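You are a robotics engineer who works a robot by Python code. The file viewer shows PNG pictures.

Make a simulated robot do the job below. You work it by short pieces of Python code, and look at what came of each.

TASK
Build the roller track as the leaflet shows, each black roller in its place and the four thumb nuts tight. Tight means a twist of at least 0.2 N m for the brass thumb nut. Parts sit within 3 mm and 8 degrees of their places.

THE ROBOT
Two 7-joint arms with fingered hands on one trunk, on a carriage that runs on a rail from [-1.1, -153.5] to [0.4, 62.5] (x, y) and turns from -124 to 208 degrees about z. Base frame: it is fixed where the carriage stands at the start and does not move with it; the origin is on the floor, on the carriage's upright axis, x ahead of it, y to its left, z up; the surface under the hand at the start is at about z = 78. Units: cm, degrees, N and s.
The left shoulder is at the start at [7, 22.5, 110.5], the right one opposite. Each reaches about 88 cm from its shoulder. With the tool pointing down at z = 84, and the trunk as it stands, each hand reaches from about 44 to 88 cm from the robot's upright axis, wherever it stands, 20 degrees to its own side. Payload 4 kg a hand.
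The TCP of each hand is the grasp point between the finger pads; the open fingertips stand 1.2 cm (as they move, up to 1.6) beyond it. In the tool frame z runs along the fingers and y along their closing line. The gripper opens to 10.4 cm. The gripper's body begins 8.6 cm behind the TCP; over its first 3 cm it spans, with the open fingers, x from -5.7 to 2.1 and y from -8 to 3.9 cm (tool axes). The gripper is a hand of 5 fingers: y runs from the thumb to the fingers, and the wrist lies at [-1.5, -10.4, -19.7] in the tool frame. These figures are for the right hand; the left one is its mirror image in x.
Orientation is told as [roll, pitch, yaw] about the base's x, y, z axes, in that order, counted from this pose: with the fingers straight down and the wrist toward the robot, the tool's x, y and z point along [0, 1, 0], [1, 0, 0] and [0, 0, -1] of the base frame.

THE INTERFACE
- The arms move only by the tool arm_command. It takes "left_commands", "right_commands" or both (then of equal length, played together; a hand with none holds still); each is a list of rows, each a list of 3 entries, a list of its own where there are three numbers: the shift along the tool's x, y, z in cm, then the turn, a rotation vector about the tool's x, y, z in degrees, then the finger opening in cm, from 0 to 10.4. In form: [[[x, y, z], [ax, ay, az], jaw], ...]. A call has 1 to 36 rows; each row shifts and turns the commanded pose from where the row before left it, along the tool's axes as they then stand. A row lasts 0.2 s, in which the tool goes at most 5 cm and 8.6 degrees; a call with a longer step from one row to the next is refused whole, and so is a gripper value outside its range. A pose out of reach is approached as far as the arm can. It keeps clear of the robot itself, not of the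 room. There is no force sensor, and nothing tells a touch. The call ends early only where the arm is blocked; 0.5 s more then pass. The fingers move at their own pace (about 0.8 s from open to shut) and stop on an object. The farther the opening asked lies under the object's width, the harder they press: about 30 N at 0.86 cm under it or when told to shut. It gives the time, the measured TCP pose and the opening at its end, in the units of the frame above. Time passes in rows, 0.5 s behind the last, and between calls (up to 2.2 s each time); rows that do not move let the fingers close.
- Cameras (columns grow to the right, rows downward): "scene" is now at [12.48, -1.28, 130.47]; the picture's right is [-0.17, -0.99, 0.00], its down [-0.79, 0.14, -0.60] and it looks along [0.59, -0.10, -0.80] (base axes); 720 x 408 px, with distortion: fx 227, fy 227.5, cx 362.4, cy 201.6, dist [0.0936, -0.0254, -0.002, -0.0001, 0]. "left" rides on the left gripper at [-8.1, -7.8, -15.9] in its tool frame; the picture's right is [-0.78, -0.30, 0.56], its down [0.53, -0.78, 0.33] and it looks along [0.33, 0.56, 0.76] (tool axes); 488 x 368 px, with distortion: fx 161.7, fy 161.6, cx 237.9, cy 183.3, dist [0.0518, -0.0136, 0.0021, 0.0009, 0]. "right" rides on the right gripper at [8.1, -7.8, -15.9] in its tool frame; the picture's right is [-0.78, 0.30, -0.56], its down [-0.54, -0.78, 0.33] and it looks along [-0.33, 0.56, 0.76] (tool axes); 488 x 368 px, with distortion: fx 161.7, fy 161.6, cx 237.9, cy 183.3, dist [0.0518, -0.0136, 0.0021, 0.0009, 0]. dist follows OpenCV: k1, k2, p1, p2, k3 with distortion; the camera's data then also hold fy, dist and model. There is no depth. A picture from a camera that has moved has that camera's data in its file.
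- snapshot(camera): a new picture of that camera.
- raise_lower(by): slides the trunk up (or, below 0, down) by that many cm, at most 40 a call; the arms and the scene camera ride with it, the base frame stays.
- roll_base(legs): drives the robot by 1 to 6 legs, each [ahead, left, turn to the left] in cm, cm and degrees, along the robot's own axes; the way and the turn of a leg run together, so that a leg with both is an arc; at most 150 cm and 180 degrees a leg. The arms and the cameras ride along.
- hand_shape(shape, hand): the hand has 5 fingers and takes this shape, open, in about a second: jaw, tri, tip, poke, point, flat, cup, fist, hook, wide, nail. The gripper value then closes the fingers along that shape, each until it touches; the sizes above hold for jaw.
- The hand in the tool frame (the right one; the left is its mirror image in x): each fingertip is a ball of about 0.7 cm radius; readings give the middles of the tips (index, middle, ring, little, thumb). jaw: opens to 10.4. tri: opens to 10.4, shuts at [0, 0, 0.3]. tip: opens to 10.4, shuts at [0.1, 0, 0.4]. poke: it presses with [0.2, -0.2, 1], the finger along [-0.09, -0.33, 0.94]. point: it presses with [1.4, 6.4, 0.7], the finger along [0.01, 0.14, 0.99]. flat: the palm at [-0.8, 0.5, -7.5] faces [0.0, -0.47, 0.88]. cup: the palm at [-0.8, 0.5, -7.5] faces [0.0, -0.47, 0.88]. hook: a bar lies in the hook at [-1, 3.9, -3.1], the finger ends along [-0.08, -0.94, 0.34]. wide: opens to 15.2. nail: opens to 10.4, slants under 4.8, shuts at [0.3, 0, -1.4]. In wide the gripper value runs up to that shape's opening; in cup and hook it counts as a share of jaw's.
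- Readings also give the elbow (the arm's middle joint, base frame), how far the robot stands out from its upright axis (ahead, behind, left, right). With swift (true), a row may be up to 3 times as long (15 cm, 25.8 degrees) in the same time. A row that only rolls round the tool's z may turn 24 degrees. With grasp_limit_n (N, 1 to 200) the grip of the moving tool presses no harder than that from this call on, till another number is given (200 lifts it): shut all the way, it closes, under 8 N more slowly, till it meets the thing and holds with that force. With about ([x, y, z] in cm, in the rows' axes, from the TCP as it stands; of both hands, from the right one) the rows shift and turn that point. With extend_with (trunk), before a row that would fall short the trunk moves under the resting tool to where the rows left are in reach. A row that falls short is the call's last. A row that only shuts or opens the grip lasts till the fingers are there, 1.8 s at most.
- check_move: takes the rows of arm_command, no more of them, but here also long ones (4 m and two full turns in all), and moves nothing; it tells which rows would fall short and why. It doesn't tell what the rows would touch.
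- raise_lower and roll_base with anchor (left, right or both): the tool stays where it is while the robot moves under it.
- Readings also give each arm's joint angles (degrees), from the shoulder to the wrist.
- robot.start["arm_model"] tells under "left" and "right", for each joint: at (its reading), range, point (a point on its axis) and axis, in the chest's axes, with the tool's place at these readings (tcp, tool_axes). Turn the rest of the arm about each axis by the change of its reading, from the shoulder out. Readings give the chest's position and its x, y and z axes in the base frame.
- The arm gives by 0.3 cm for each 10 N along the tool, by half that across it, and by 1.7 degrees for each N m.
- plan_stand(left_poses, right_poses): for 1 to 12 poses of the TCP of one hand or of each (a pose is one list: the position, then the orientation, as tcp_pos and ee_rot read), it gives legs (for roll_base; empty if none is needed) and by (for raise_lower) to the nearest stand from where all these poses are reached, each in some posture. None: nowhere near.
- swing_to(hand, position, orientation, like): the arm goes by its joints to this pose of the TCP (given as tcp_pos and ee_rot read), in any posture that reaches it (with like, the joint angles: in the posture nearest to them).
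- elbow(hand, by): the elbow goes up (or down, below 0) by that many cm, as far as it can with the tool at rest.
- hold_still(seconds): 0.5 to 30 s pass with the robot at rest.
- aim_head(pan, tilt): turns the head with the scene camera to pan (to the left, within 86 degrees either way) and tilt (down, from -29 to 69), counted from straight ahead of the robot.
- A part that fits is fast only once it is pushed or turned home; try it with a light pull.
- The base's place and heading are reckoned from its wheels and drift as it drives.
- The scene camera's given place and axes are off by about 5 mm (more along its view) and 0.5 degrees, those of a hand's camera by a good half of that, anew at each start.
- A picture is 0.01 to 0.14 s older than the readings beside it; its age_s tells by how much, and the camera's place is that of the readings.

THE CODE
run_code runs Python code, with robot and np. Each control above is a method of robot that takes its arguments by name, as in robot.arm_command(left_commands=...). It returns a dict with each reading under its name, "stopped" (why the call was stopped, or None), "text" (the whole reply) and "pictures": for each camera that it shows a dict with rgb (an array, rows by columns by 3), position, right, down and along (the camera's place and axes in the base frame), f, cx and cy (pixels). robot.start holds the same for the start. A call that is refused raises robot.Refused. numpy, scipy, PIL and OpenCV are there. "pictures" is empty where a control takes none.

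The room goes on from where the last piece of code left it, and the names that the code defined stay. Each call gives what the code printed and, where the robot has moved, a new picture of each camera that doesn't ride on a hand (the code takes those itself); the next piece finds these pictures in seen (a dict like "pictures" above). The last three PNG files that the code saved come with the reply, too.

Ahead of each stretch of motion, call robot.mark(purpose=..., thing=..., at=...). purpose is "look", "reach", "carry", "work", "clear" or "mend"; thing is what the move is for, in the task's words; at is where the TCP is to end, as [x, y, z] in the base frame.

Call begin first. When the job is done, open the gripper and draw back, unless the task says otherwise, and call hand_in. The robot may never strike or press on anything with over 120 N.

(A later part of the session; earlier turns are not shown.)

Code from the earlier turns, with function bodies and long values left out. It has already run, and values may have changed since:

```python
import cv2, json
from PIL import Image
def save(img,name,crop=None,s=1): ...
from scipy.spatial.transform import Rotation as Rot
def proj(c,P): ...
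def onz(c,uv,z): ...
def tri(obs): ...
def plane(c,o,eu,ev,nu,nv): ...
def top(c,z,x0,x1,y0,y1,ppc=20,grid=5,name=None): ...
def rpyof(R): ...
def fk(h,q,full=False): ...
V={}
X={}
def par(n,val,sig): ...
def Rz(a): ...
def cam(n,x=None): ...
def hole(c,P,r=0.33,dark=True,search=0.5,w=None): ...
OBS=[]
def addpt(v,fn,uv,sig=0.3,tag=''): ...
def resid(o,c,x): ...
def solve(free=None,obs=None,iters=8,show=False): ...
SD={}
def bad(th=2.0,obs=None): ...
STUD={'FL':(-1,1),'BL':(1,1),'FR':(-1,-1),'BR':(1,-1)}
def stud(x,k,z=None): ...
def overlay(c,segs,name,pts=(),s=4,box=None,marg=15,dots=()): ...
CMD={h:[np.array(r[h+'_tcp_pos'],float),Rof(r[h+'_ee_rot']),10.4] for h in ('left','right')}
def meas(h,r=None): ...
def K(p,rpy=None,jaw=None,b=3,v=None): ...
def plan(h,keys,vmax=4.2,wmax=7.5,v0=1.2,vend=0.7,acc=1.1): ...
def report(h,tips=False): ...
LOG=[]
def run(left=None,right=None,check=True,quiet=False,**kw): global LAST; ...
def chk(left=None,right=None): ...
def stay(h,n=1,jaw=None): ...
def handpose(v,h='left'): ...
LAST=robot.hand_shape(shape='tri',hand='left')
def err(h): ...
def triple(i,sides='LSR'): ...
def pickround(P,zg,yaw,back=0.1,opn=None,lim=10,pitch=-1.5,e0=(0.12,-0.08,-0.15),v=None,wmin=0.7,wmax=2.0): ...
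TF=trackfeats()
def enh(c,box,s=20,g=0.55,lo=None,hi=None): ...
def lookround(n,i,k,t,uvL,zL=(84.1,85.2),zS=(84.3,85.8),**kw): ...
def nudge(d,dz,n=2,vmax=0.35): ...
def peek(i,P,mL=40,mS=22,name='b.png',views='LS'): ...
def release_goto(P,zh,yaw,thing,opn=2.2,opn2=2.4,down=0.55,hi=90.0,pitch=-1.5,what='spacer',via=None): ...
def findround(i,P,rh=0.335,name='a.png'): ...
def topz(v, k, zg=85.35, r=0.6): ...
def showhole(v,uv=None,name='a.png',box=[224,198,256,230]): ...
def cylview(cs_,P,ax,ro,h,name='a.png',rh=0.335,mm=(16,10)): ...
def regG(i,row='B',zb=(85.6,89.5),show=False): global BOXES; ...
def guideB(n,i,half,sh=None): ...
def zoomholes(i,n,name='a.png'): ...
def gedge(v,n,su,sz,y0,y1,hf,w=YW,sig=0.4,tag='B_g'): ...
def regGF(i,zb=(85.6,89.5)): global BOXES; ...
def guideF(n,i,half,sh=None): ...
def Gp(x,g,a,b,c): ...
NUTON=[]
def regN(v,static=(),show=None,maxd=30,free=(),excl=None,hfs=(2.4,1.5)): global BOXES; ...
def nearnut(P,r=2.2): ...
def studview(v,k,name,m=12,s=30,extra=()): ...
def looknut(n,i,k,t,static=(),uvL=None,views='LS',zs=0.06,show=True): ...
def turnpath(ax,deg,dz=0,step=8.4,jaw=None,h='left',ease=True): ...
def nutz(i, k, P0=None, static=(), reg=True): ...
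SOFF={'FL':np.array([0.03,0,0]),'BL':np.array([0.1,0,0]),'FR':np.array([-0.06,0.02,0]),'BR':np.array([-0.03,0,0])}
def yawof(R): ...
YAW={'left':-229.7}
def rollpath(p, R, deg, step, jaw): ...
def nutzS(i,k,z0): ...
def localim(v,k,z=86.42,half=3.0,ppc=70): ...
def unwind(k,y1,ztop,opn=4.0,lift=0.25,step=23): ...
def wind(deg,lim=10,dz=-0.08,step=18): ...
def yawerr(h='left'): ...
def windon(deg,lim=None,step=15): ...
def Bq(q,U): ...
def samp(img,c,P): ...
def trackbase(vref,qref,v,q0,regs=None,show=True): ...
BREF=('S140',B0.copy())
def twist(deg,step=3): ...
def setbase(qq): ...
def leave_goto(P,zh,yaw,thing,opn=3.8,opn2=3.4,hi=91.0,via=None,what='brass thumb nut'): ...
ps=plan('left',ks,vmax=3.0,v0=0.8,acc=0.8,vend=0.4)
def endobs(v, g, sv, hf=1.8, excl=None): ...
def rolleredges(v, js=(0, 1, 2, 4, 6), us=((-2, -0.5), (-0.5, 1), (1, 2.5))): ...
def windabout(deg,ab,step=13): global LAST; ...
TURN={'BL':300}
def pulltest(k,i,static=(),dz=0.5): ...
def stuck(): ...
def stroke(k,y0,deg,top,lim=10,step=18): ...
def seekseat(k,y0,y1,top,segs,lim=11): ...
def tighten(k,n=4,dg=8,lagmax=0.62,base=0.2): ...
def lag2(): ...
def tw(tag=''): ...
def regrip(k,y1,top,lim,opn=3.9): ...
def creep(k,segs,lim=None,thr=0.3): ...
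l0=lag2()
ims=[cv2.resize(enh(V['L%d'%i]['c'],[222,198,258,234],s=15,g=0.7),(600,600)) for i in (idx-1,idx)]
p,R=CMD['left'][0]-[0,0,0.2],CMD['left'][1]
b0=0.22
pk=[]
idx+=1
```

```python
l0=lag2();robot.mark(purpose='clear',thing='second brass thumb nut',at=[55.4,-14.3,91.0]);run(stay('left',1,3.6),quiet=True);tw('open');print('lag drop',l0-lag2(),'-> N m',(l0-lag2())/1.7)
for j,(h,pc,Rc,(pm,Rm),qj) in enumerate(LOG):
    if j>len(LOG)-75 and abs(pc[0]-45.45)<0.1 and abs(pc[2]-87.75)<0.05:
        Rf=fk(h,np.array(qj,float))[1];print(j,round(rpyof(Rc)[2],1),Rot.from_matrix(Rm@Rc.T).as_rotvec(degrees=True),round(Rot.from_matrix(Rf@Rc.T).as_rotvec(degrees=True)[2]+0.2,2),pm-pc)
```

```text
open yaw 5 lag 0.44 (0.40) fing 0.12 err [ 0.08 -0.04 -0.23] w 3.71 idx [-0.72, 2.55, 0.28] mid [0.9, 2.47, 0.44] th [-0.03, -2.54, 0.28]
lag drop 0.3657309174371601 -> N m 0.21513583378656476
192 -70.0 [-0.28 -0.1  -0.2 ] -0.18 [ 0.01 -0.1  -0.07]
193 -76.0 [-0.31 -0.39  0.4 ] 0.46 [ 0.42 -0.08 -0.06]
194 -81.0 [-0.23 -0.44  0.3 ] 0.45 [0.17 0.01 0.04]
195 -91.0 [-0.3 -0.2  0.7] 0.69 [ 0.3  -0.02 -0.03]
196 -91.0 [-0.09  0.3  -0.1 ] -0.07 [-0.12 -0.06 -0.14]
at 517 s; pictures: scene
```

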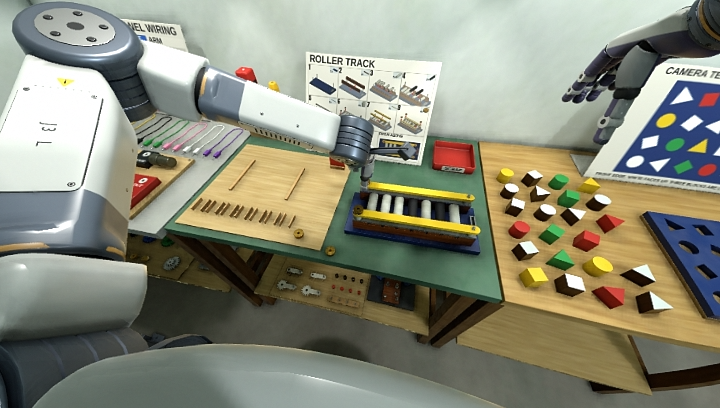

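```python
robot.mark(purpose='work',thing='second brass thumb nut',at=[55.4,-14.3,87.6])
p,R=CMD['left'][0]+[0,0,0.08],CMD['left'][1]
run([(p,R,3.0),(p,R,0),(p,R,0)],grasp_limit_n=30,quiet=True);tw('grip');b0=0.35;pk=[]
for j in range(6):
    t=twist(5,2.5);TURN['BL']+=5;pk.append(lag2()-b0)
    if t[4,1]>-1.2 or lag2()>b0+0.6 or np.hypot(*err('left')[:2])>0.45 or stuck()[0]>0.8: break
print(np.array(pk)/1.7)
idx+=1;triple(idx,'LS');nutz(idx,'BL');peek(idx,stud(X,'BL',87.8),mL=35,mS=18,name='a.png');qq=trackbase(*BREF,'S%d'%idx,X['base'])
```

```text
grip yaw 5 lag 0.20 (0.20) fing 0.16 err [-0.12 -0.13 -0.2 ] w 1.91 idx [-0.84, 1.38, 0.28] mid [0.86, 1.55, 0.29] th [-0.15, -1.52, 0.22]
 yaw 0 lag 0.43 (0.40) fing 0.19 err [-0.05 -0.01 -0.11] w 1.86 idx [-0.88, 1.52, 0.25] mid [0.76, 1.6, 0.17] th [-0.25, -1.53, 0.13]
 yaw -5 lag 0.53 (0.50) fing 0.42 err [-0.03 -0.01 -0.12] w 1.85 idx [-0.88, 1.52, 0.25] mid [0.93, 1.46, 0.2] th [-0.39, -1.51, 0.19]
 yaw -10 lag 0.40 (0.30) fing 0.44 err [-0.04 -0.02 -0.12] w 1.85 idx [-0.88, 1.52, 0.25] mid [0.98, 1.46, 0.17] th [-0.39, -1.51, 0.19]
 yaw -15 lag 0.49 (0.50) fing 0.58 err [-0.05 -0.03 -0.11] w 1.82 idx [-0.88, 1.52, 0.25] mid [0.98, 1.46, 0.17] th [-0.53, -1.52, 0.15]
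 yaw -20 lag 0.68 (0.70) fing 0.44 err [-0.24 -0.09 -0.15] w 1.82 idx [-0.88, 1.52, 0.25] mid [0.95, 1.52, 0.16] th [-0.41, -1.53, 0.21]
 yaw -25 lag 0.95 (0.90) fing 0.30 err [-0.29 -0.09 -0.16] w 1.82 idx [-0.88, 1.52, 0.25] mid [0.95, 1.52, 0.16] th [-0.27, -1.5, 0.21]
[0.05 0.11 0.03 0.08 0.2  0.35]
L164 reg n 54 med 0.34 [-0.01  0.04 -0.06  0.05  0.06  0.05] [0.02 0.06 0.02] []
uv [240.42 218.62] nut top z 86.77 side miss 0.38 hand z 87.53 exec [-0.15 -0.07 -0.1 ] in hand [ 0.37 -0.14  0.76]
S164 base [ 50.78 -27.9    1.7 ] shift [-0.25 -0.13  1.06] rms [0.1  0.12 0.21 0.13 0.14 0.08 0.1  0.45 0.1 ]
at 523 s; pictures: scene, a.png
```

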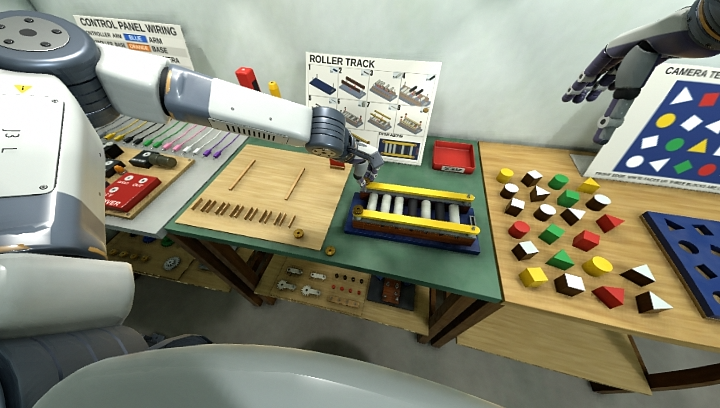

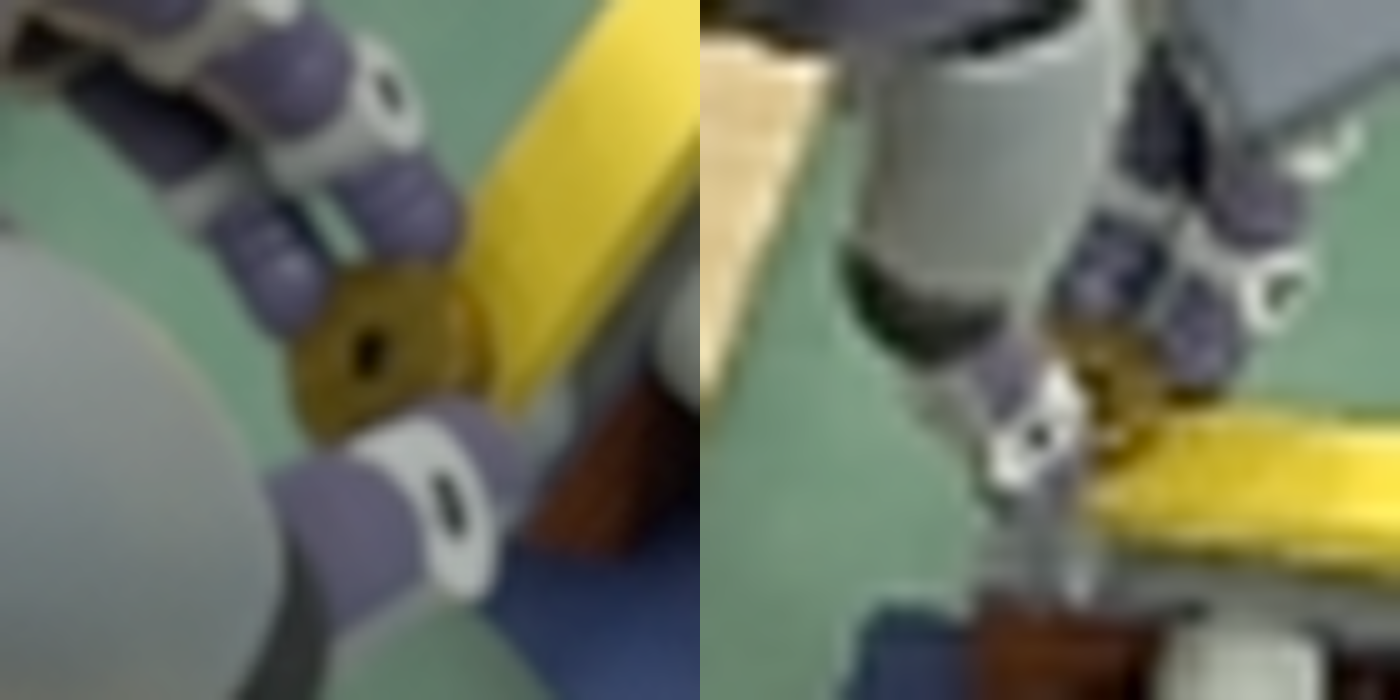

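```python
l0=lag2();robot.mark(purpose='clear',thing='second brass thumb nut',at=[55.4,-14.3,91.0]);run(stay('left',1,3.6),quiet=True);tw('open');print('lag drop',l0-lag2(),'-> N m',(l0-lag2())/1.7)
idx+=1;triple(idx,'LS');tN=np.array([0,0,0.0]);nutz(idx,'BL');nutzS(idx,'BL',87.6);peek(idx,stud(X,'BL',87.8),mL=35,mS=18,name='a.png')
```

```text
open yaw -25 lag 0.56 (0.50) fing 0.11 err [-0.04  0.   -0.27] w 3.51 idx [-0.78, 2.49, 0.38] mid [0.96, 2.54, 0.39] th [-0.02, -2.58, 0.24]
lag drop 0.38556684587130974 -> N m 0.22680402698312338
L165 reg n 52 med 0.27 [ 0.15 -0.02 -0.    0.02 -0.03  0.09] [0.02 0.06 0.02] []
uv [239.23 213.64] nut top z 87.63 side miss -0.08 hand z 87.58 exec [ 0.07  0.09 -0.05] in hand [-0.17  0.07 -0.05]
S nut top z 87.51 side -0.06
at 524 s; pictures: scene, a.png
```

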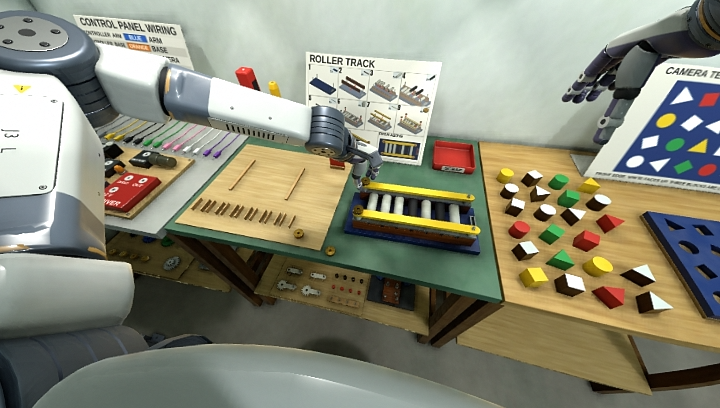

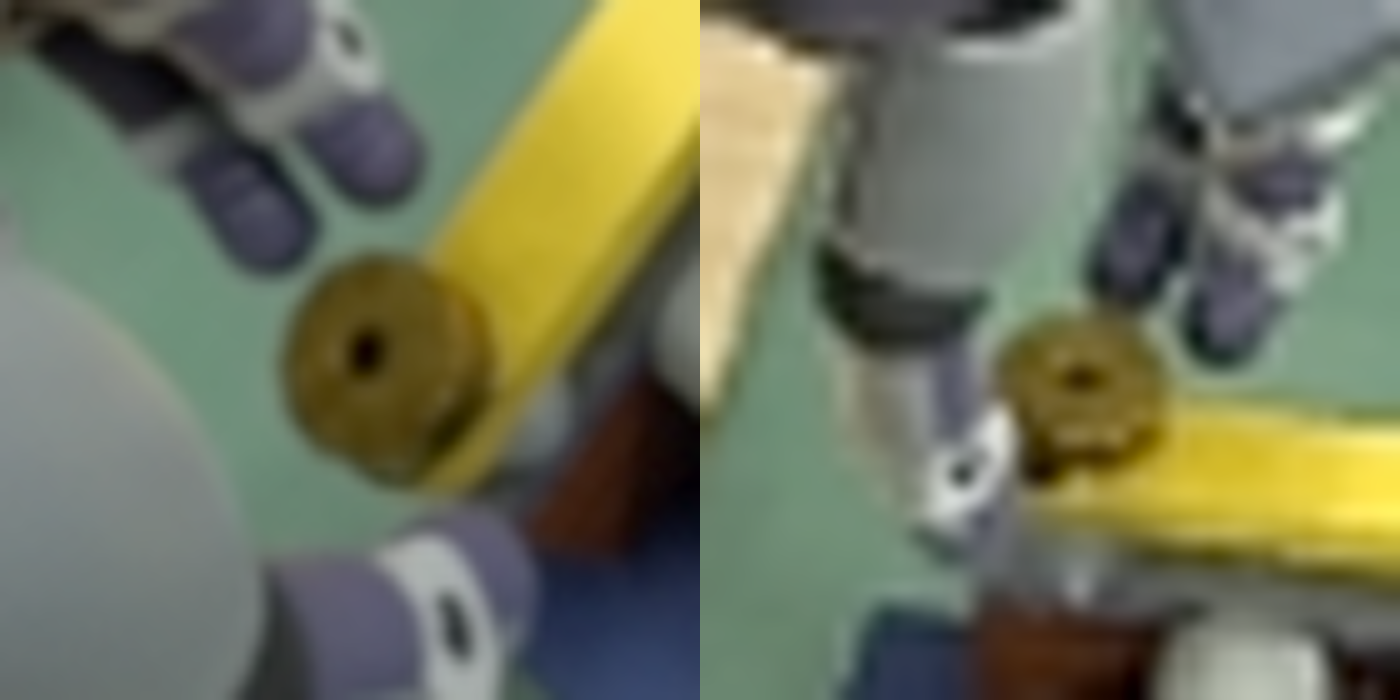

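```python
def polyangle(v,C,show=None,R0=1.2,minc=10):
    # phase of the 12-sided outline of a nut's top, from its far silhouette and its near top edge
    c=cam(v);img=c['rgb'].astype(np.float32);an=np.radians(np.arange(0,360,2.5));ss=np.linspace(0.85,1.55,57)
    Q=C+np.stack([np.cos(an)[:,None]*ss,np.sin(an)[:,None]*ss,0*an[:,None]*ss],-1);uv=proj(c,Q.reshape(-1,3)).reshape(len(an),len(ss),2).astype(np.float32)
    pr=np.stack([cv2.remap(img[...,k],uv[...,0],uv[...,1],cv2.INTER_CUBIC) for k in range(3)],-1)
    tocam=(c['position']-C)[:2];tocam/=np.linalg.norm(tocam);far=(np.c_[np.cos(an),np.sin(an)]@tocam)<0.1
    rr=np.full(len(an),np.nan);ww=np.zeros(len(an))
    for j in range(len(an)):
        a,b=pr[j,:6].mean(0),pr[j,-6:].mean(0);d=b-a;n_=np.linalg.norm(d)
        if not far[j] or n_<minc: continue
        f=(pr[j]-a)@d/n_**2;rr[j]=ss[-1]-np.clip(f,-0.1,1.1).sum()*(ss[1]-ss[0]);ww[j]=min(n_/80,1)
    ok=np.isfinite(rr);A=np.c_[np.ones(len(an)),np.cos(an),np.sin(an),np.cos(2*an),np.sin(2*an),np.cos(12*an),np.sin(12*an)][ok];y=rr[ok];w=ww[ok].copy()
    for it in range(6):
        co=np.linalg.lstsq(A*w[:,None],y*w,rcond=None)[0];e=y-A@co;w=ww[ok]/np.sqrt(1+(e/0.015)**2)
    ph=np.degrees(np.arctan2(co[6],co[5]))/12%30
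    if show is not None: show.append((np.degrees(an[ok]),y-A[:,:5]@co[:5],A[:,5:]@co[5:]))
    return round(ph,1),round(float(np.hypot(*co[5:])),4),round(float(np.median(np.abs(e))),4),int(ok.sum())
def nutC(v,P): c=cam(v);return onz(c,hole(c,P,r=0.28,search=0.35),P[2])
for k,vs in (('n1',('L101','L102','L103','L67','L68','L53','L147','L128','L131','L133')),('n3',('L123','L124','L125','L126','L127','L140')),('n2',('L125','L126','L127','L140'))):
    print(k,[(v,polyangle(v,nutC(v,X[k]))) for v in vs])
P=stud(X,'BL',87.57)+SOFF['BL']
for v in ('L161','L162','L163','L164','L165'): print(v,polyangle(v,nutC(v,P)))
```

```text
n1 [('L101', (np.float64(2.0), 0.0107, 0.0044, 77)), ('L102', (np.float64(0.1), 0.0144, 0.0044, 77)), ('L103', (np.float64(1.4), 0.0083, 0.0048, 77)), ('L67', (np.float64(29.5), 0.014, 0.0041, 77)), ('L68', (np.float64(0.4), 0.0135, 0.0059, 77)), ('L53', (np.float64(0.1), 0.0079, 0.0034, 76)), ('L147', (np.float64(7.5), 0.0044, 0.0079, 77)), ('L128', (np.float64(26.8), 0.0184, 0.009, 77)), ('L131', (np.float64(28.7), 0.017, 0.0067, 76)), ('L133', (np.float64(26.9), 0.0139, 0.0083, 76))]
n3 [('L123', (np.float64(24.2), 0.0193, 0.0061, 76)), ('L124', (np.float64(26.8), 0.0126, 0.0037, 76)), ('L125', (np.float64(24.6), 0.0115, 0.0049, 76)), ('L126', (np.float64(25.0), 0.0135, 0.0026, 76)), ('L127', (np.float64(24.7), 0.0159, 0.0046, 77)), ('L140', (np.float64(20.9), 0.0108, 0.0043, 77))]
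n2 [('L125', (np.float64(27.5), 0.0369, 0.0091, 77)), ('L126', (np.float64(3.6), 0.0017, 0.0292, 77)), ('L127', (np.float64(21.2), 0.0419, 0.0341, 57)), ('L140', (np.float64(23.0), 0.1053, 0.0385, 52))]
L161 (np.float64(6.9), 0.0206, 0.0201, 77)
L162 (np.float64(16.7), 0.009, 0.0071, 77)
L163 (np.float64(4.6), 0.0184, 0.0204, 77)
L164 (np.float64(8.9), 0.0119, 0.0278, 77)
L165 (np.float64(16.1), 0.0102, 0.0056, 76)
at 524 s; pictures: none, as the robot has not moved
```

```python
NUTON.append('BL');setbase(qq)
print({k:LAST[k] for k in LAST if k.startswith('right') or 'base' in k or 'stand' in k or 'reach' in k})
save(V['S165']['c']['rgb'],'a.png',crop=[500,0,720,260],s=4);save(V['L125']['c']['rgb'],'b.png',crop=[0,0,250,170],s=5)
```

```text
{'right_tcp_pos': [52.4, -49.02, 111.27], 'right_ee_rot': [0.0, -0.1, 0.1], 'right_grip_width': 10.37, 'right_shape': 'jaw', 'right_fingertips': [[0.58, 5.9, 0.24], [-1.1, 5.9, 0.31], [-2.83, 5.89, 0.05], [-4.32, 5.65, -1.89], [-0.07, -5.89, 0.18]], 'right_joint angles': [86.7, 50.5, -46.2, 110.7, -110.0, 107.6, -132.6], 'right_elbow': [29.85, -72.03, 110.7], 'stands out': [61.9, 22.8, 108.9, 151.4]}
at 524 s; pictures: a.png, b.png
```

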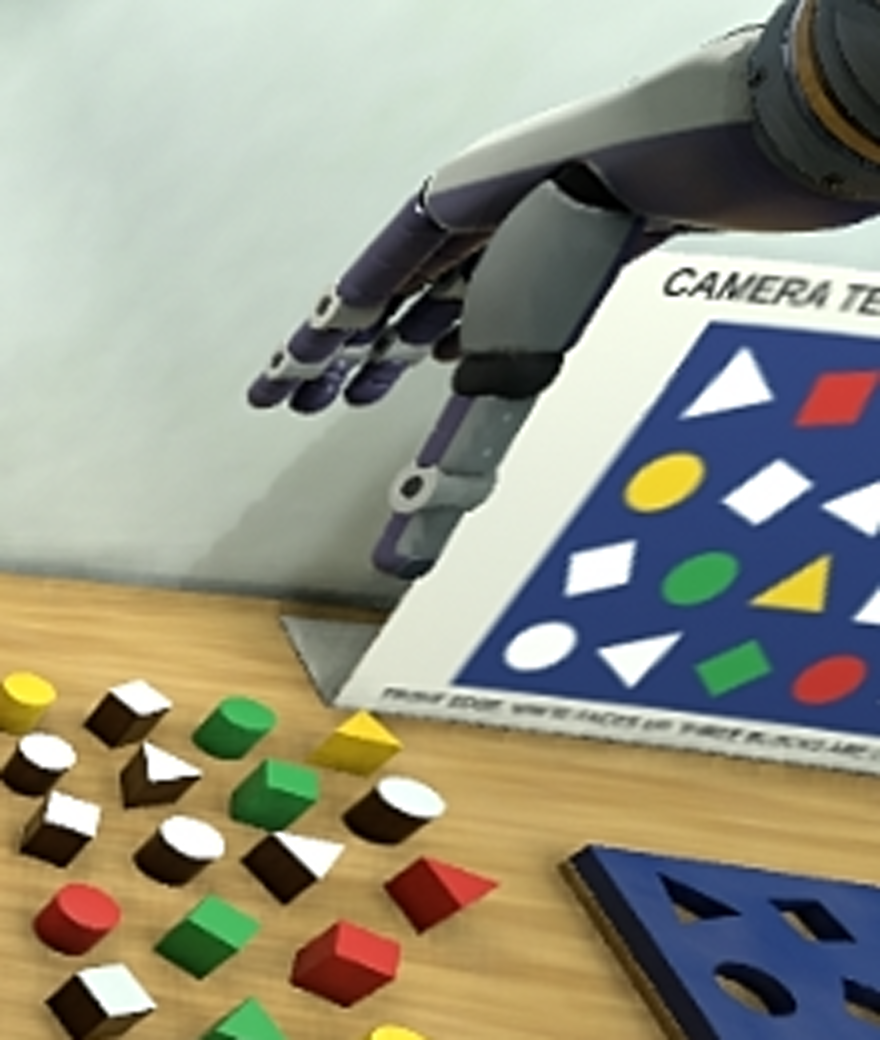

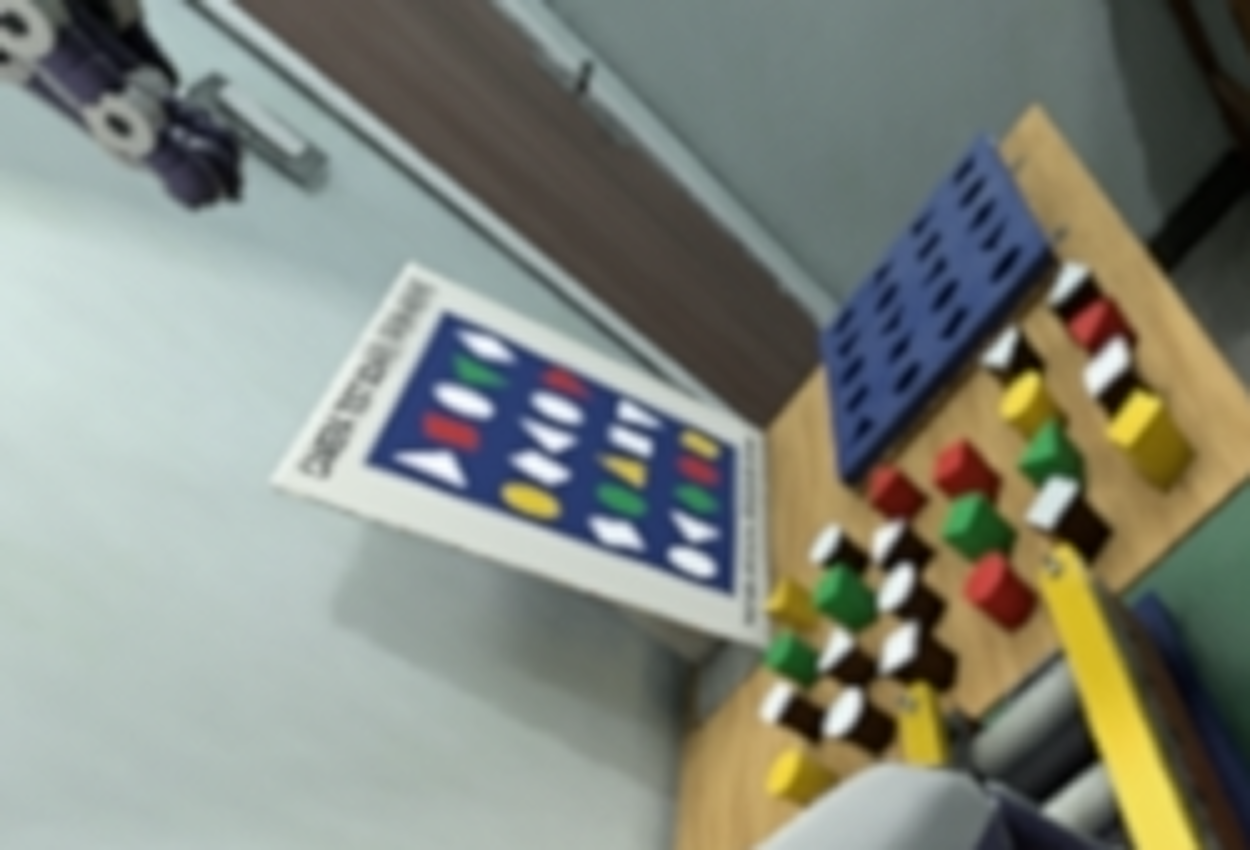

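```python
cS,cL=cam('S165'),cam('L125')
print('top left',tri([(cS,(500+632/4,250/4)),(cL,(272/5,482/5))]));print('bottom left',tri([(cS,(500+335/4,705/4)),(cL,(765/5,645/5))]))
print('bottom right',onz(cL,(765/5,430/5),78.3))
im=top(cam('L125'),33,43,-14,3,78.5,ppc=60,name=None) if False else None
A=np.array([X['n3'][0]+5,X['n3'][1]+5,78.8]);ims=[plane(cam(v),A,[0,-1/60,0],[-1/60,0,0],600,600).copy() for v in ('L125','S165')]
for im in ims:
    for k in range(0,600,60): cv2.line(im,(k,0),(k,8),(255,0,255),1);cv2.line(im,(0,k),(8,k),(255,0,255),1)
    cv2.drawMarker(im,(300,300),(0,255,255),cv2.MARKER_CROSS,12,1)
Image.fromarray(np.hstack(ims)).save('a.png');print(X['n3'],X['n2'],[k for k in LAST])
```

```text
top left (array([ 88.57, -78.47, 107.04]), [array([-0. , -0.1]), array([0.1, 0. ])])
bottom left (array([ 79.42, -78.71,  78.76]), [array([ 0.1, -0.6]), array([ 0.4, -0. ])])
bottom right [  79.43 -122.     78.3 ]
[37.16 -9.09 79.41] [40.03  0.47 80.02] ['stopped', 'text', 'clock', 'left_tcp_pos', 'left_ee_rot', 'left_grip_width', 'left_shape', 'left_fingertips', 'left_joint angles', 'left_elbow', 'right_tcp_pos', 'right_ee_rot', 'right_grip_width', 'right_shape', 'right_fingertips', 'right_joint angles', 'right_elbow', "left joints allow a turn about the tool's z of", 'trunk travel left (down, up)', 'robot x, y, heading', 'stands out', 'chest position', 'chest axes', 'head pan, tilt', 'pictures']
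at 524 s; pictures: a.png
```

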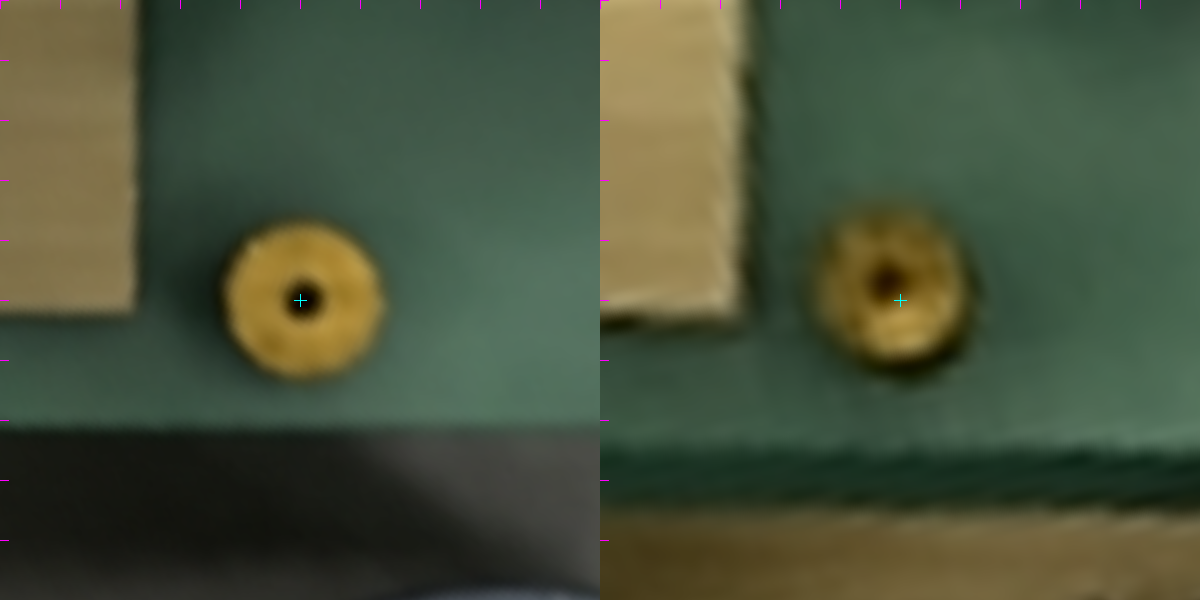

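```python
def leave_goto(P,zh,yaw,thing,opn=3.8,opn2=3.4,hi=91.0,via=None,what='brass thumb nut',go=True,opened=True):
    p0,R_=CMD['left'][0].copy(),CMD['left'][1]
    T=np.array([P[0],P[1],zh])-np.array([0.05,-0.1,-0.1]);d=T-p0;d[2]=0;u=d/np.linalg.norm(d)
    ks=[K([p0[0],p0[1],89.6],b=0.4,v=2.0),K(np.r_[(p0+u*1.5)[:2],hi],b=1.2)]+(via or [])+[K(np.r_[(T-u*0.3)[:2],hi-3],[0,0,yaw],opn2,b=2.5),K(T)]
    ps=plan('left',ks,v0=0.7,vend=0.5);t=chk(ps)
    if not go: return
    assert 'every row is in reach' in t
    robot.mark(purpose='reach',thing=thing,at=[round(float(P[0]),1),round(float(P[1]),1),round(float(P[2]),1)])
    run(ps);YAW['left']=yaw
leave_goto(X['n3'],81.8,-55,'third brass thumb nut',via=[K([43.0,-10.5,91.0],[0,0,-48],b=3)])
idx+=1;P=findround(idx,X['n3'],rh=0.28);save(V['L%d'%idx]['c']['rgb'],'b.png',s=2)
```

```text
10 rows: every row is in reach
left fingertips at the last pose, as now bent (base frame): [[37.9, -11.6, 81.4], [39.3, -10.6, 81.5], [38.7, -7.0, 87.5], [39.6, -6.3, 88.0], [35.6, -7.0, 81.5]]
left t 526.8 pos [36.99 -9.18 81.93] rpy [ -0.1   0.  -54.8] w 3.35 | err [-0.12 -0.19  0.03] [-0.06  0.08  0.2 ] | q [103, 66, -126, 139, 56, -36, 31] chest [-0.1, -24.31, 110.32] 
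old [37.16 -9.09 79.41] L blob [37.19 -9.09 79.41] L rim [37.21 -9.09 79.41] 0.291 0.03 S [37.16 -9.01 79.41]
at 527 s; pictures: scene, a.png, b.png
```

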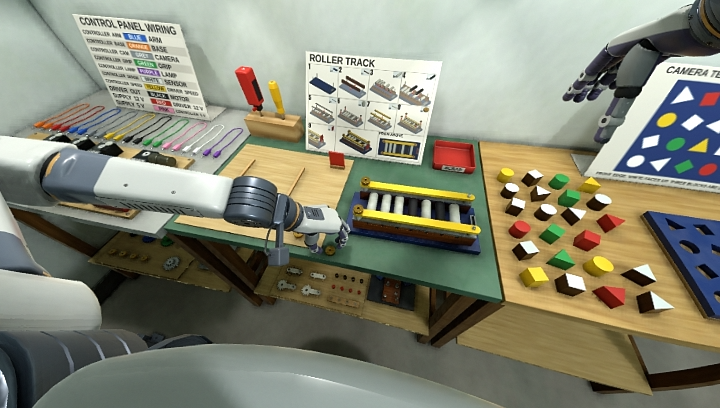

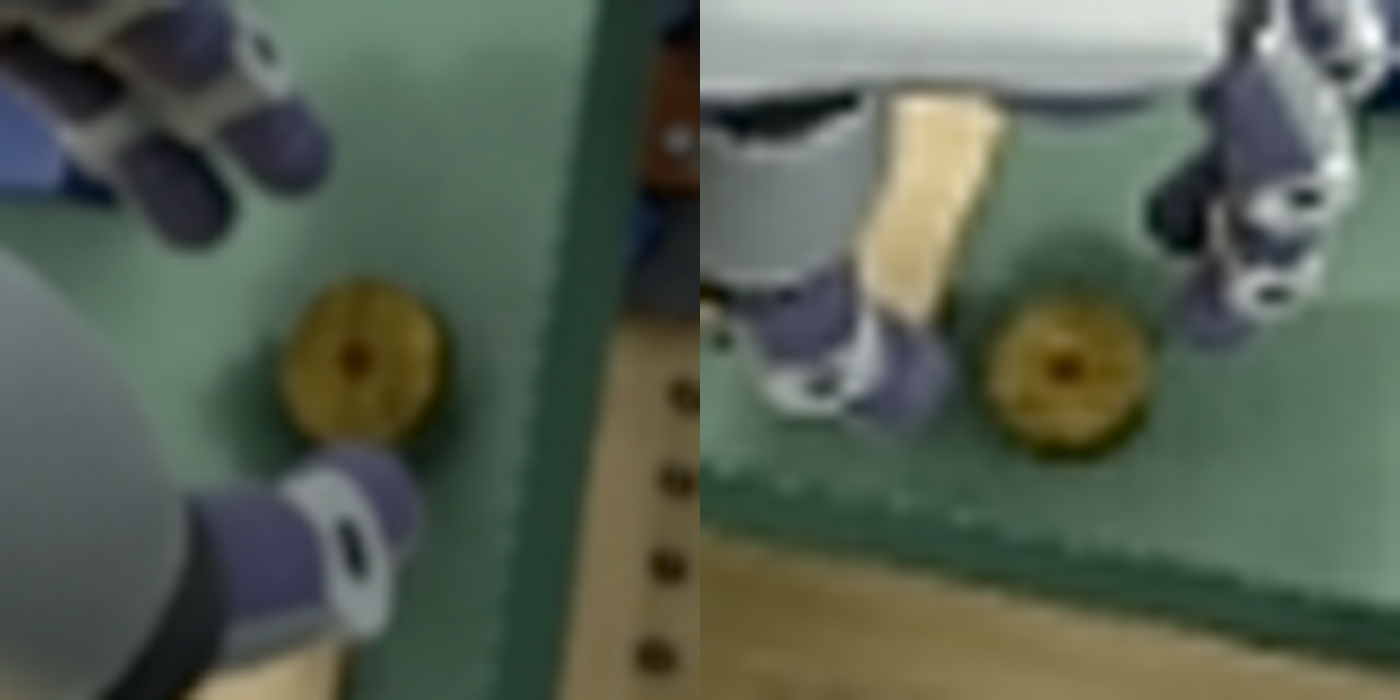

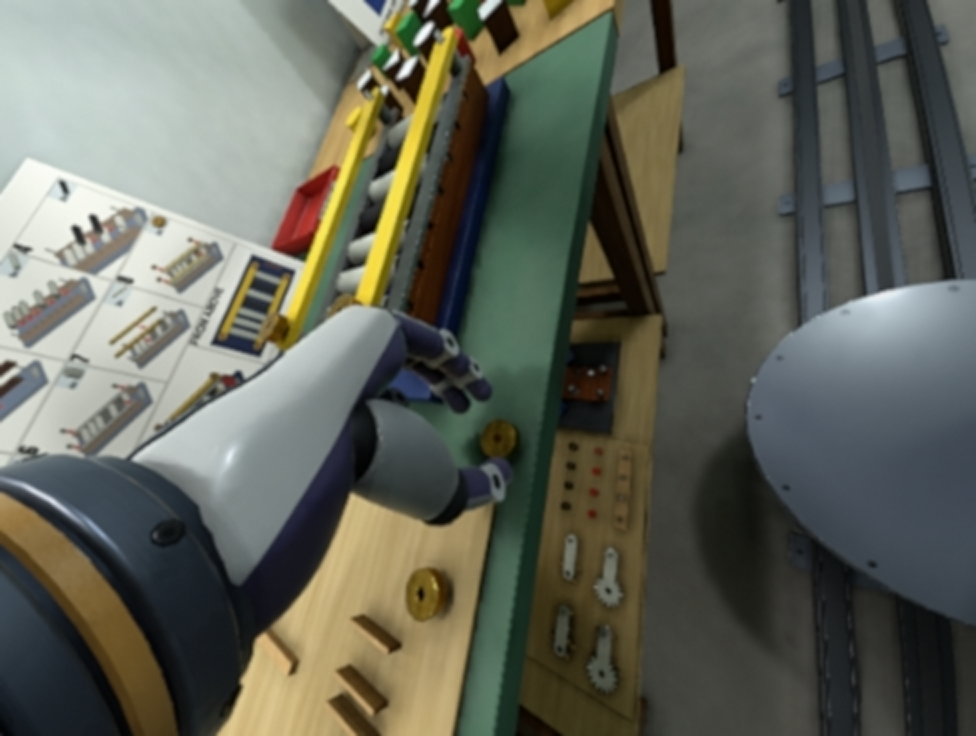

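```python
setbase(trackbase(*BREF,'S%d'%idx,X['base']));BOLD=X['base'].copy()
P=np.array([37.19,-9.08,79.41])
pickround(P,79.5,-55,back=0.1,opn=3.4,lim=8,pitch=0,e0=(0.05,-0.15,-0.18),v='L%d'%idx,wmin=1.4,wmax=2.7)
idx+=1;triple(idx,'L');v='L%d'%idx;c=cam(v);uv=hole(c,P,r=0.28,search=0.55);p,R=handpose(v);tN=R.T@(onz(c,uv,79.41)-p);print(uv,tN,p)
robot.mark(purpose='carry',thing='third brass thumb nut',at=[46.3,-41.4,87.9])
p0=CMD['left'][0].copy()
ps=plan('left',[K([p0[0],p0[1],87.0],[0,0,-45],b=2.5),K([43.5,-12.5,92.5],[0,0,10])],vmax=3.0,v0=0.8,acc=0.8,vend=0.8);assert 'every row is in reach' in chk(ps);run(ps)
print(LAST['robot x, y, heading'],LAST['left_grip_width'])
```

```text
S166 base [ 50.77 -27.9    1.69] shift [-0.25 -0.13  1.05] rms [0.14 0.12 0.18 0.19 0.08 0.09 0.1  1.12 0.1 ]
e [-0.08 -0.1  -0.07]
left t 527.9 pos [37.07 -8.99 79.46] rpy [  0.   -0.1 -54.9] w 3.35 | err [-0.08 -0.12 -0.17] [-0.33 -0.16 -0.05] | q [96, 66, -123, 137, 50, -36, 32] chest [-0.15, -24.2, 110.56] 
left t 529.1 pos [37.06 -8.98 79.44] rpy [  0.   -0.1 -54.9] w 1.66 | err [-0.09 -0.11 -0.19] [-0.33 -0.16 -0.05] | q [96, 66, -123, 137, 50, -36, 32] chest [-0.15, -24.19, 110.56] 
  tips [[-0.97, 1.44, 0.56], [0.9, 1.62, 0.48], [2.47, -0.73, -5.67], [3.62, -0.82, -6.31], [-0.03, -1.84, 0.29]]
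[239.25 215.54] [-0.04 -0.1   0.02] [37.13 -8.99 79.43]
12 rows: left hand would fall short: row 5 (row 5: joint 4 at its end (1 is at the shoulder); short by 0.5 cm and 4.0 degrees; another posture of the arm reaches the last pose; with extend_with the robot looks for a place from which the rows are in reach)
left fingertips at the last pose, as now bent (base frame): [[45.0, -13.2, 91.9], [44.9, -11.4, 92.0], [42.3, -10.2, 98.1], [42.0, -9.1, 98.7], [41.7, -12.8, 92.1]]
Traceback (most recent call last):
  File "code248", line 7, in <module>
    ps=plan('left',[K([p0[0],p0[1],87.0],[0,0,-45],b=2.5),K([43.5,-12.5,92.5],[0,0,10])],vmax=3.0,v0=0.8,acc=0.8,vend=0.8);assert 'every row is in reach' in chk(ps);run(ps)
                                                                                                                                  ^^^^^^^^^^^^^^^^^^^^^^^^^^^^^^^^^^
AssertionError
at 529 s; pictures: scene
```

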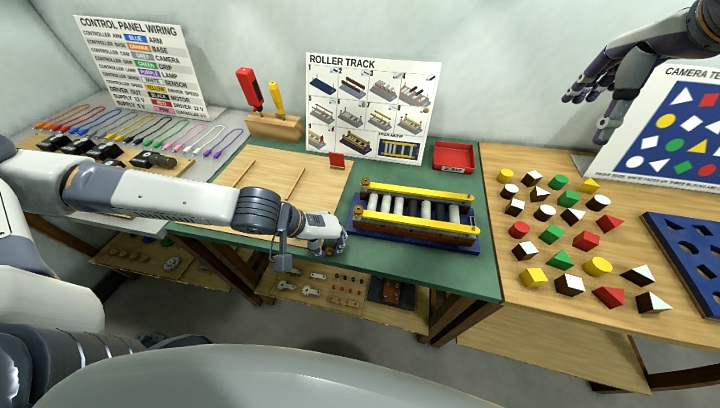

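```python
ps=plan('left',[K([p0[0]+0.2,p0[1],83.0],b=1.5),K([41.5,-9.3,89.5],[0,0,-52],b=2.5),K([46.0,-12.5,92.5],[0,0,-10])],vmax=3.0,v0=0.8,acc=0.8,vend=0.8);assert 'every row is in reach' in chk(ps);run(ps)
print(LAST['robot x, y, heading'],LAST['left_grip_width']);XY0=np.array(LAST['robot x, y, heading'])
```

```text
12 rows: every row is in reach
left fingertips at the last pose, as now bent (base frame): [[47.2, -13.7, 91.9], [47.7, -11.9, 92.0], [45.7, -9.9, 98.1], [45.8, -8.8, 98.7], [44.2, -12.2, 92.1]]
left t 531.9 pos [ 45.85 -12.55  92.24] rpy [ -0.3   0.1 -10. ] w 1.66 | err [-0.15 -0.05 -0.26] [-0.28  0.15  0.  ] | q [111, 46, -109, 133, 60, -70, 84] chest [-0.1, -24.39, 110.31] 
[-0.32, -24.36, 0.1] 1.66
at 532 s; pictures: scene
```

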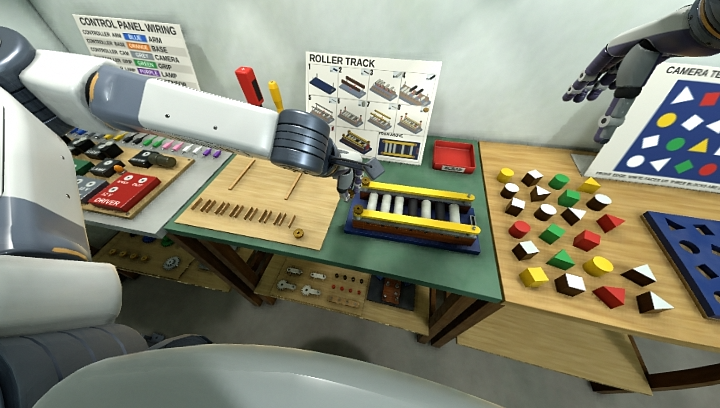

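```python
eL=err('left').copy();eR=Rot.from_matrix(meas('left')[1]@CMD['left'][1].T).as_rotvec(degrees=True);pR0=meas('right')[0]
LAST=robot.roll_base(legs=[[0,-27,0]]);print(LAST['text'][:300]);XY1=np.array(LAST['robot x, y, heading']);print(XY0,XY1,meas('left')[0],rpyof(meas('left')[1]),meas('right')[0]-pR0,LAST['left_grip_width'])
dxy=np.r_[(XY1-XY0)[:2],0]
CMD['left'][0]=CMD['left'][0]+dxy;CMD['right'][0]=CMD['right'][0]+dxy;report('left',True)
idx+=1;triple(idx)
c=cam('S%d'%idx);overlay(c,[f[1](X) for f in TF],'a.png',[stud(X,k,87.15) for k in STUD]+[X['n2']],None,marg=25);save(V['L%d'%idx]['c']['rgb'],'b.png',s=2)
```

```text
clock: 534.4
left_tcp_pos: [45.77, -39.15, 92.29]
left_ee_rot: [-0.3, 0.1, -9.1]
left_grip_width: 1.4
left_shape: tri
left_fingertips: [[-1.0, 1.2, 0.4], [0.9, 1.62, 0.48], [2.54, -0.42, -6.4], [3.68, -0.54, -7.03], [-0.02, -1.82, 0.38]]
left_joint angles: [111.0, 46.4, -109.2, 132.8, 60.5, -70.0, 8
[ -0.32 -24.36   0.1 ] [ -0.42 -50.85   0.7 ] [ 45.77 -39.15  92.29] [-0.3  0.1 -9.1] [ -0.05 -26.68   0.05] 1.4
left t 534.4 pos [ 45.77 -39.15  92.29] rpy [-0.3  0.1 -9.1] w 1.4 | err [-0.13 -0.16 -0.21] [-0.28  0.15  0.9 ] | q [111, 46, -109, 133, 60, -70, 84] chest [-0.38, -51.36, 110.3] 
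  tips [[-1.0, 1.2, 0.4], [0.9, 1.62, 0.48], [2.54, -0.42, -6.4], [3.68, -0.54, -7.03], [-0.02, -1.82, 0.38]]
at 534 s; pictures: scene, a.png, b.png
```

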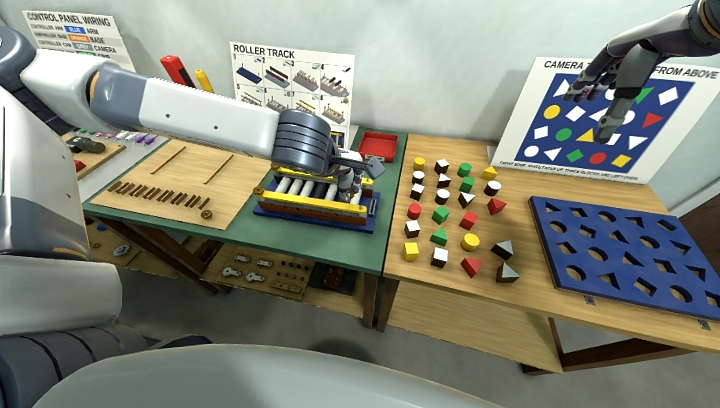

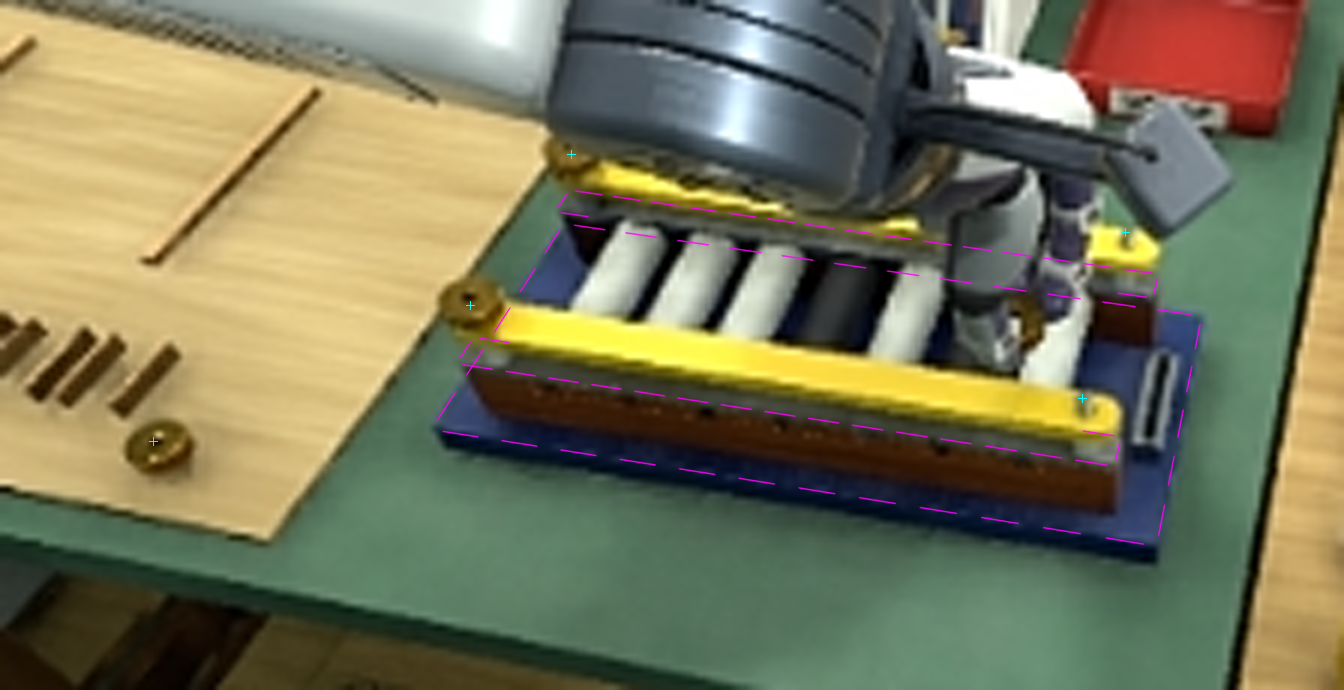

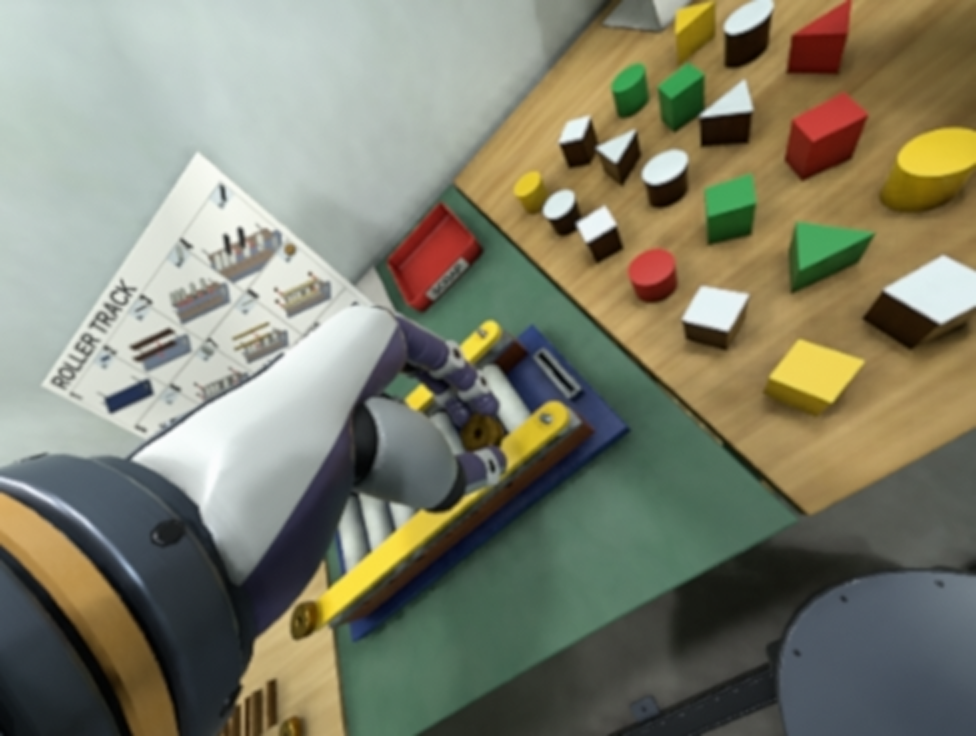

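```python
CMD['left'][1]=Rz(0.85)@CMD['left'][1];CMD['right'][1]=Rz(0.85)@CMD['right'][1];CMD['right'][0]=meas('right')[0].copy()
i=idx;l,s='L%d'%i,'S%d'%i
par('base',BOLD+[0,-0.1,0],[.4,.4,.8]);p,R=handpose(l)
exS=lambda c,A:(lambda uv:uv[1]<183+(uv[0]-300)*0.0 and uv[0]>283 or (333<uv[0]<372 and uv[1]<200))(proj(c,A))
for it in range(2):
    regN(s,free=('base',),excl=exS,show='a.png');regN(l,free=('base',),excl=nearnut(p+R@tN+[0,0,-0.4],1.7),show='b.png')
    for g in ('GFb','GBb'): endobs(l,g,-1)
    c=cam(l)
    for k in ('FR','BR'):
        fn=(lambda k:lambda x:stud(x,k,87.15)+SOFF[k])(k);addpt(l,fn,hole(c,fn(X),r=0.2,dark=False,search=0.4,w=(0,0,1)),0.6,'B_tip'+k)
    solve(free=['base','v_'+l,'v_'+s],obs=[o for o in OBS if o[0] in (l,s) and o[5][:2]=='B_'])
print(X['base'],SD['base'],X['v_'+l],X['v_'+s]);bad(1.3,obs=[o for o in OBS if o[0] in (l,s) and o[5][:2]=='B_'])
print([(o[5],np.round(resid(o,cam(l),X),2).tolist()) for o in OBS if o[0]==l and o[5] in('B_tipFR','B_tipBR','B_gend')])
c=cam(l);p,R=handpose(l);uv=hole(c,p+R@tN,r=0.28,search=0.5);print(uv,R.T@(onz(c,uv,(p+R@tN)[2])-p));showhole(l,uv,'c.png')
```

```text
S168 reg n 68 med 0.48 [ 0.    0.   -0.02 -0.03  0.01  0.  ] [0.06 0.06 0.06] [array([ 50.71, -28.11,   1.61])]
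L168 reg n 11 med 0.17 [ 0.05  0.01 -0.09 -0.    0.01  0.  ] [0.07 0.07 0.07] [array([ 50.86, -28.01,   1.51])]
rms 0.95 n 92
S168 reg n 68 med 0.49 [ 0.    0.   -0.01 -0.01  0.    0.01] [0.06 0.06 0.06] [array([ 50.73, -28.12,   1.6 ])]
L168 reg n 10 med 0.28 [ 0.05  0.01 -0.09 -0.    0.01  0.  ] [0.07 0.07 0.07] [array([ 50.81, -28.  ,   1.72])]
rms 0.93 n 91
[ 50.77 -28.01   1.82] [0.08 0.08 0.15] [ 0.03 -0.02 -0.08 -0.02  0.01 -0.07] [ 0.01  0.02 -0.   -0.01 -0.04  0.09]
S168 B_front [1.]
S168 B_front [1.2]
S168 B_front [1.1]
S168 B_front [1.3]
S168 B_front [1.1]
S168 B_front [1.4]
S168 B_back [-1.2]
S168 B_gF-1 [0.5]
S168 B_gB-1 [0.5]
L168 B_gend [0.6]
L168 B_tipFR [-2.7 -0.2]
L168 B_tipBR [-1.8 -0.1]
[('B_gend', [-0.19]), ('B_gend', [-0.28]), ('B_gend', [-0.11]), ('B_gend', [0.16]), ('B_gend', [0.63]), ('B_gend', [0.41]), ('B_gend', [0.29]), ('B_gend', [0.19]), ('B_gend', [0.0]), ('B_tipFR', [-2.72, -0.17]), ('B_tipBR', [-1.78, -0.11])]
[238.49 216.33] [ 0.13 -0.13  0.02]
[238.49 216.33]
at 534 s; pictures: a.png, b.png, c.png
```

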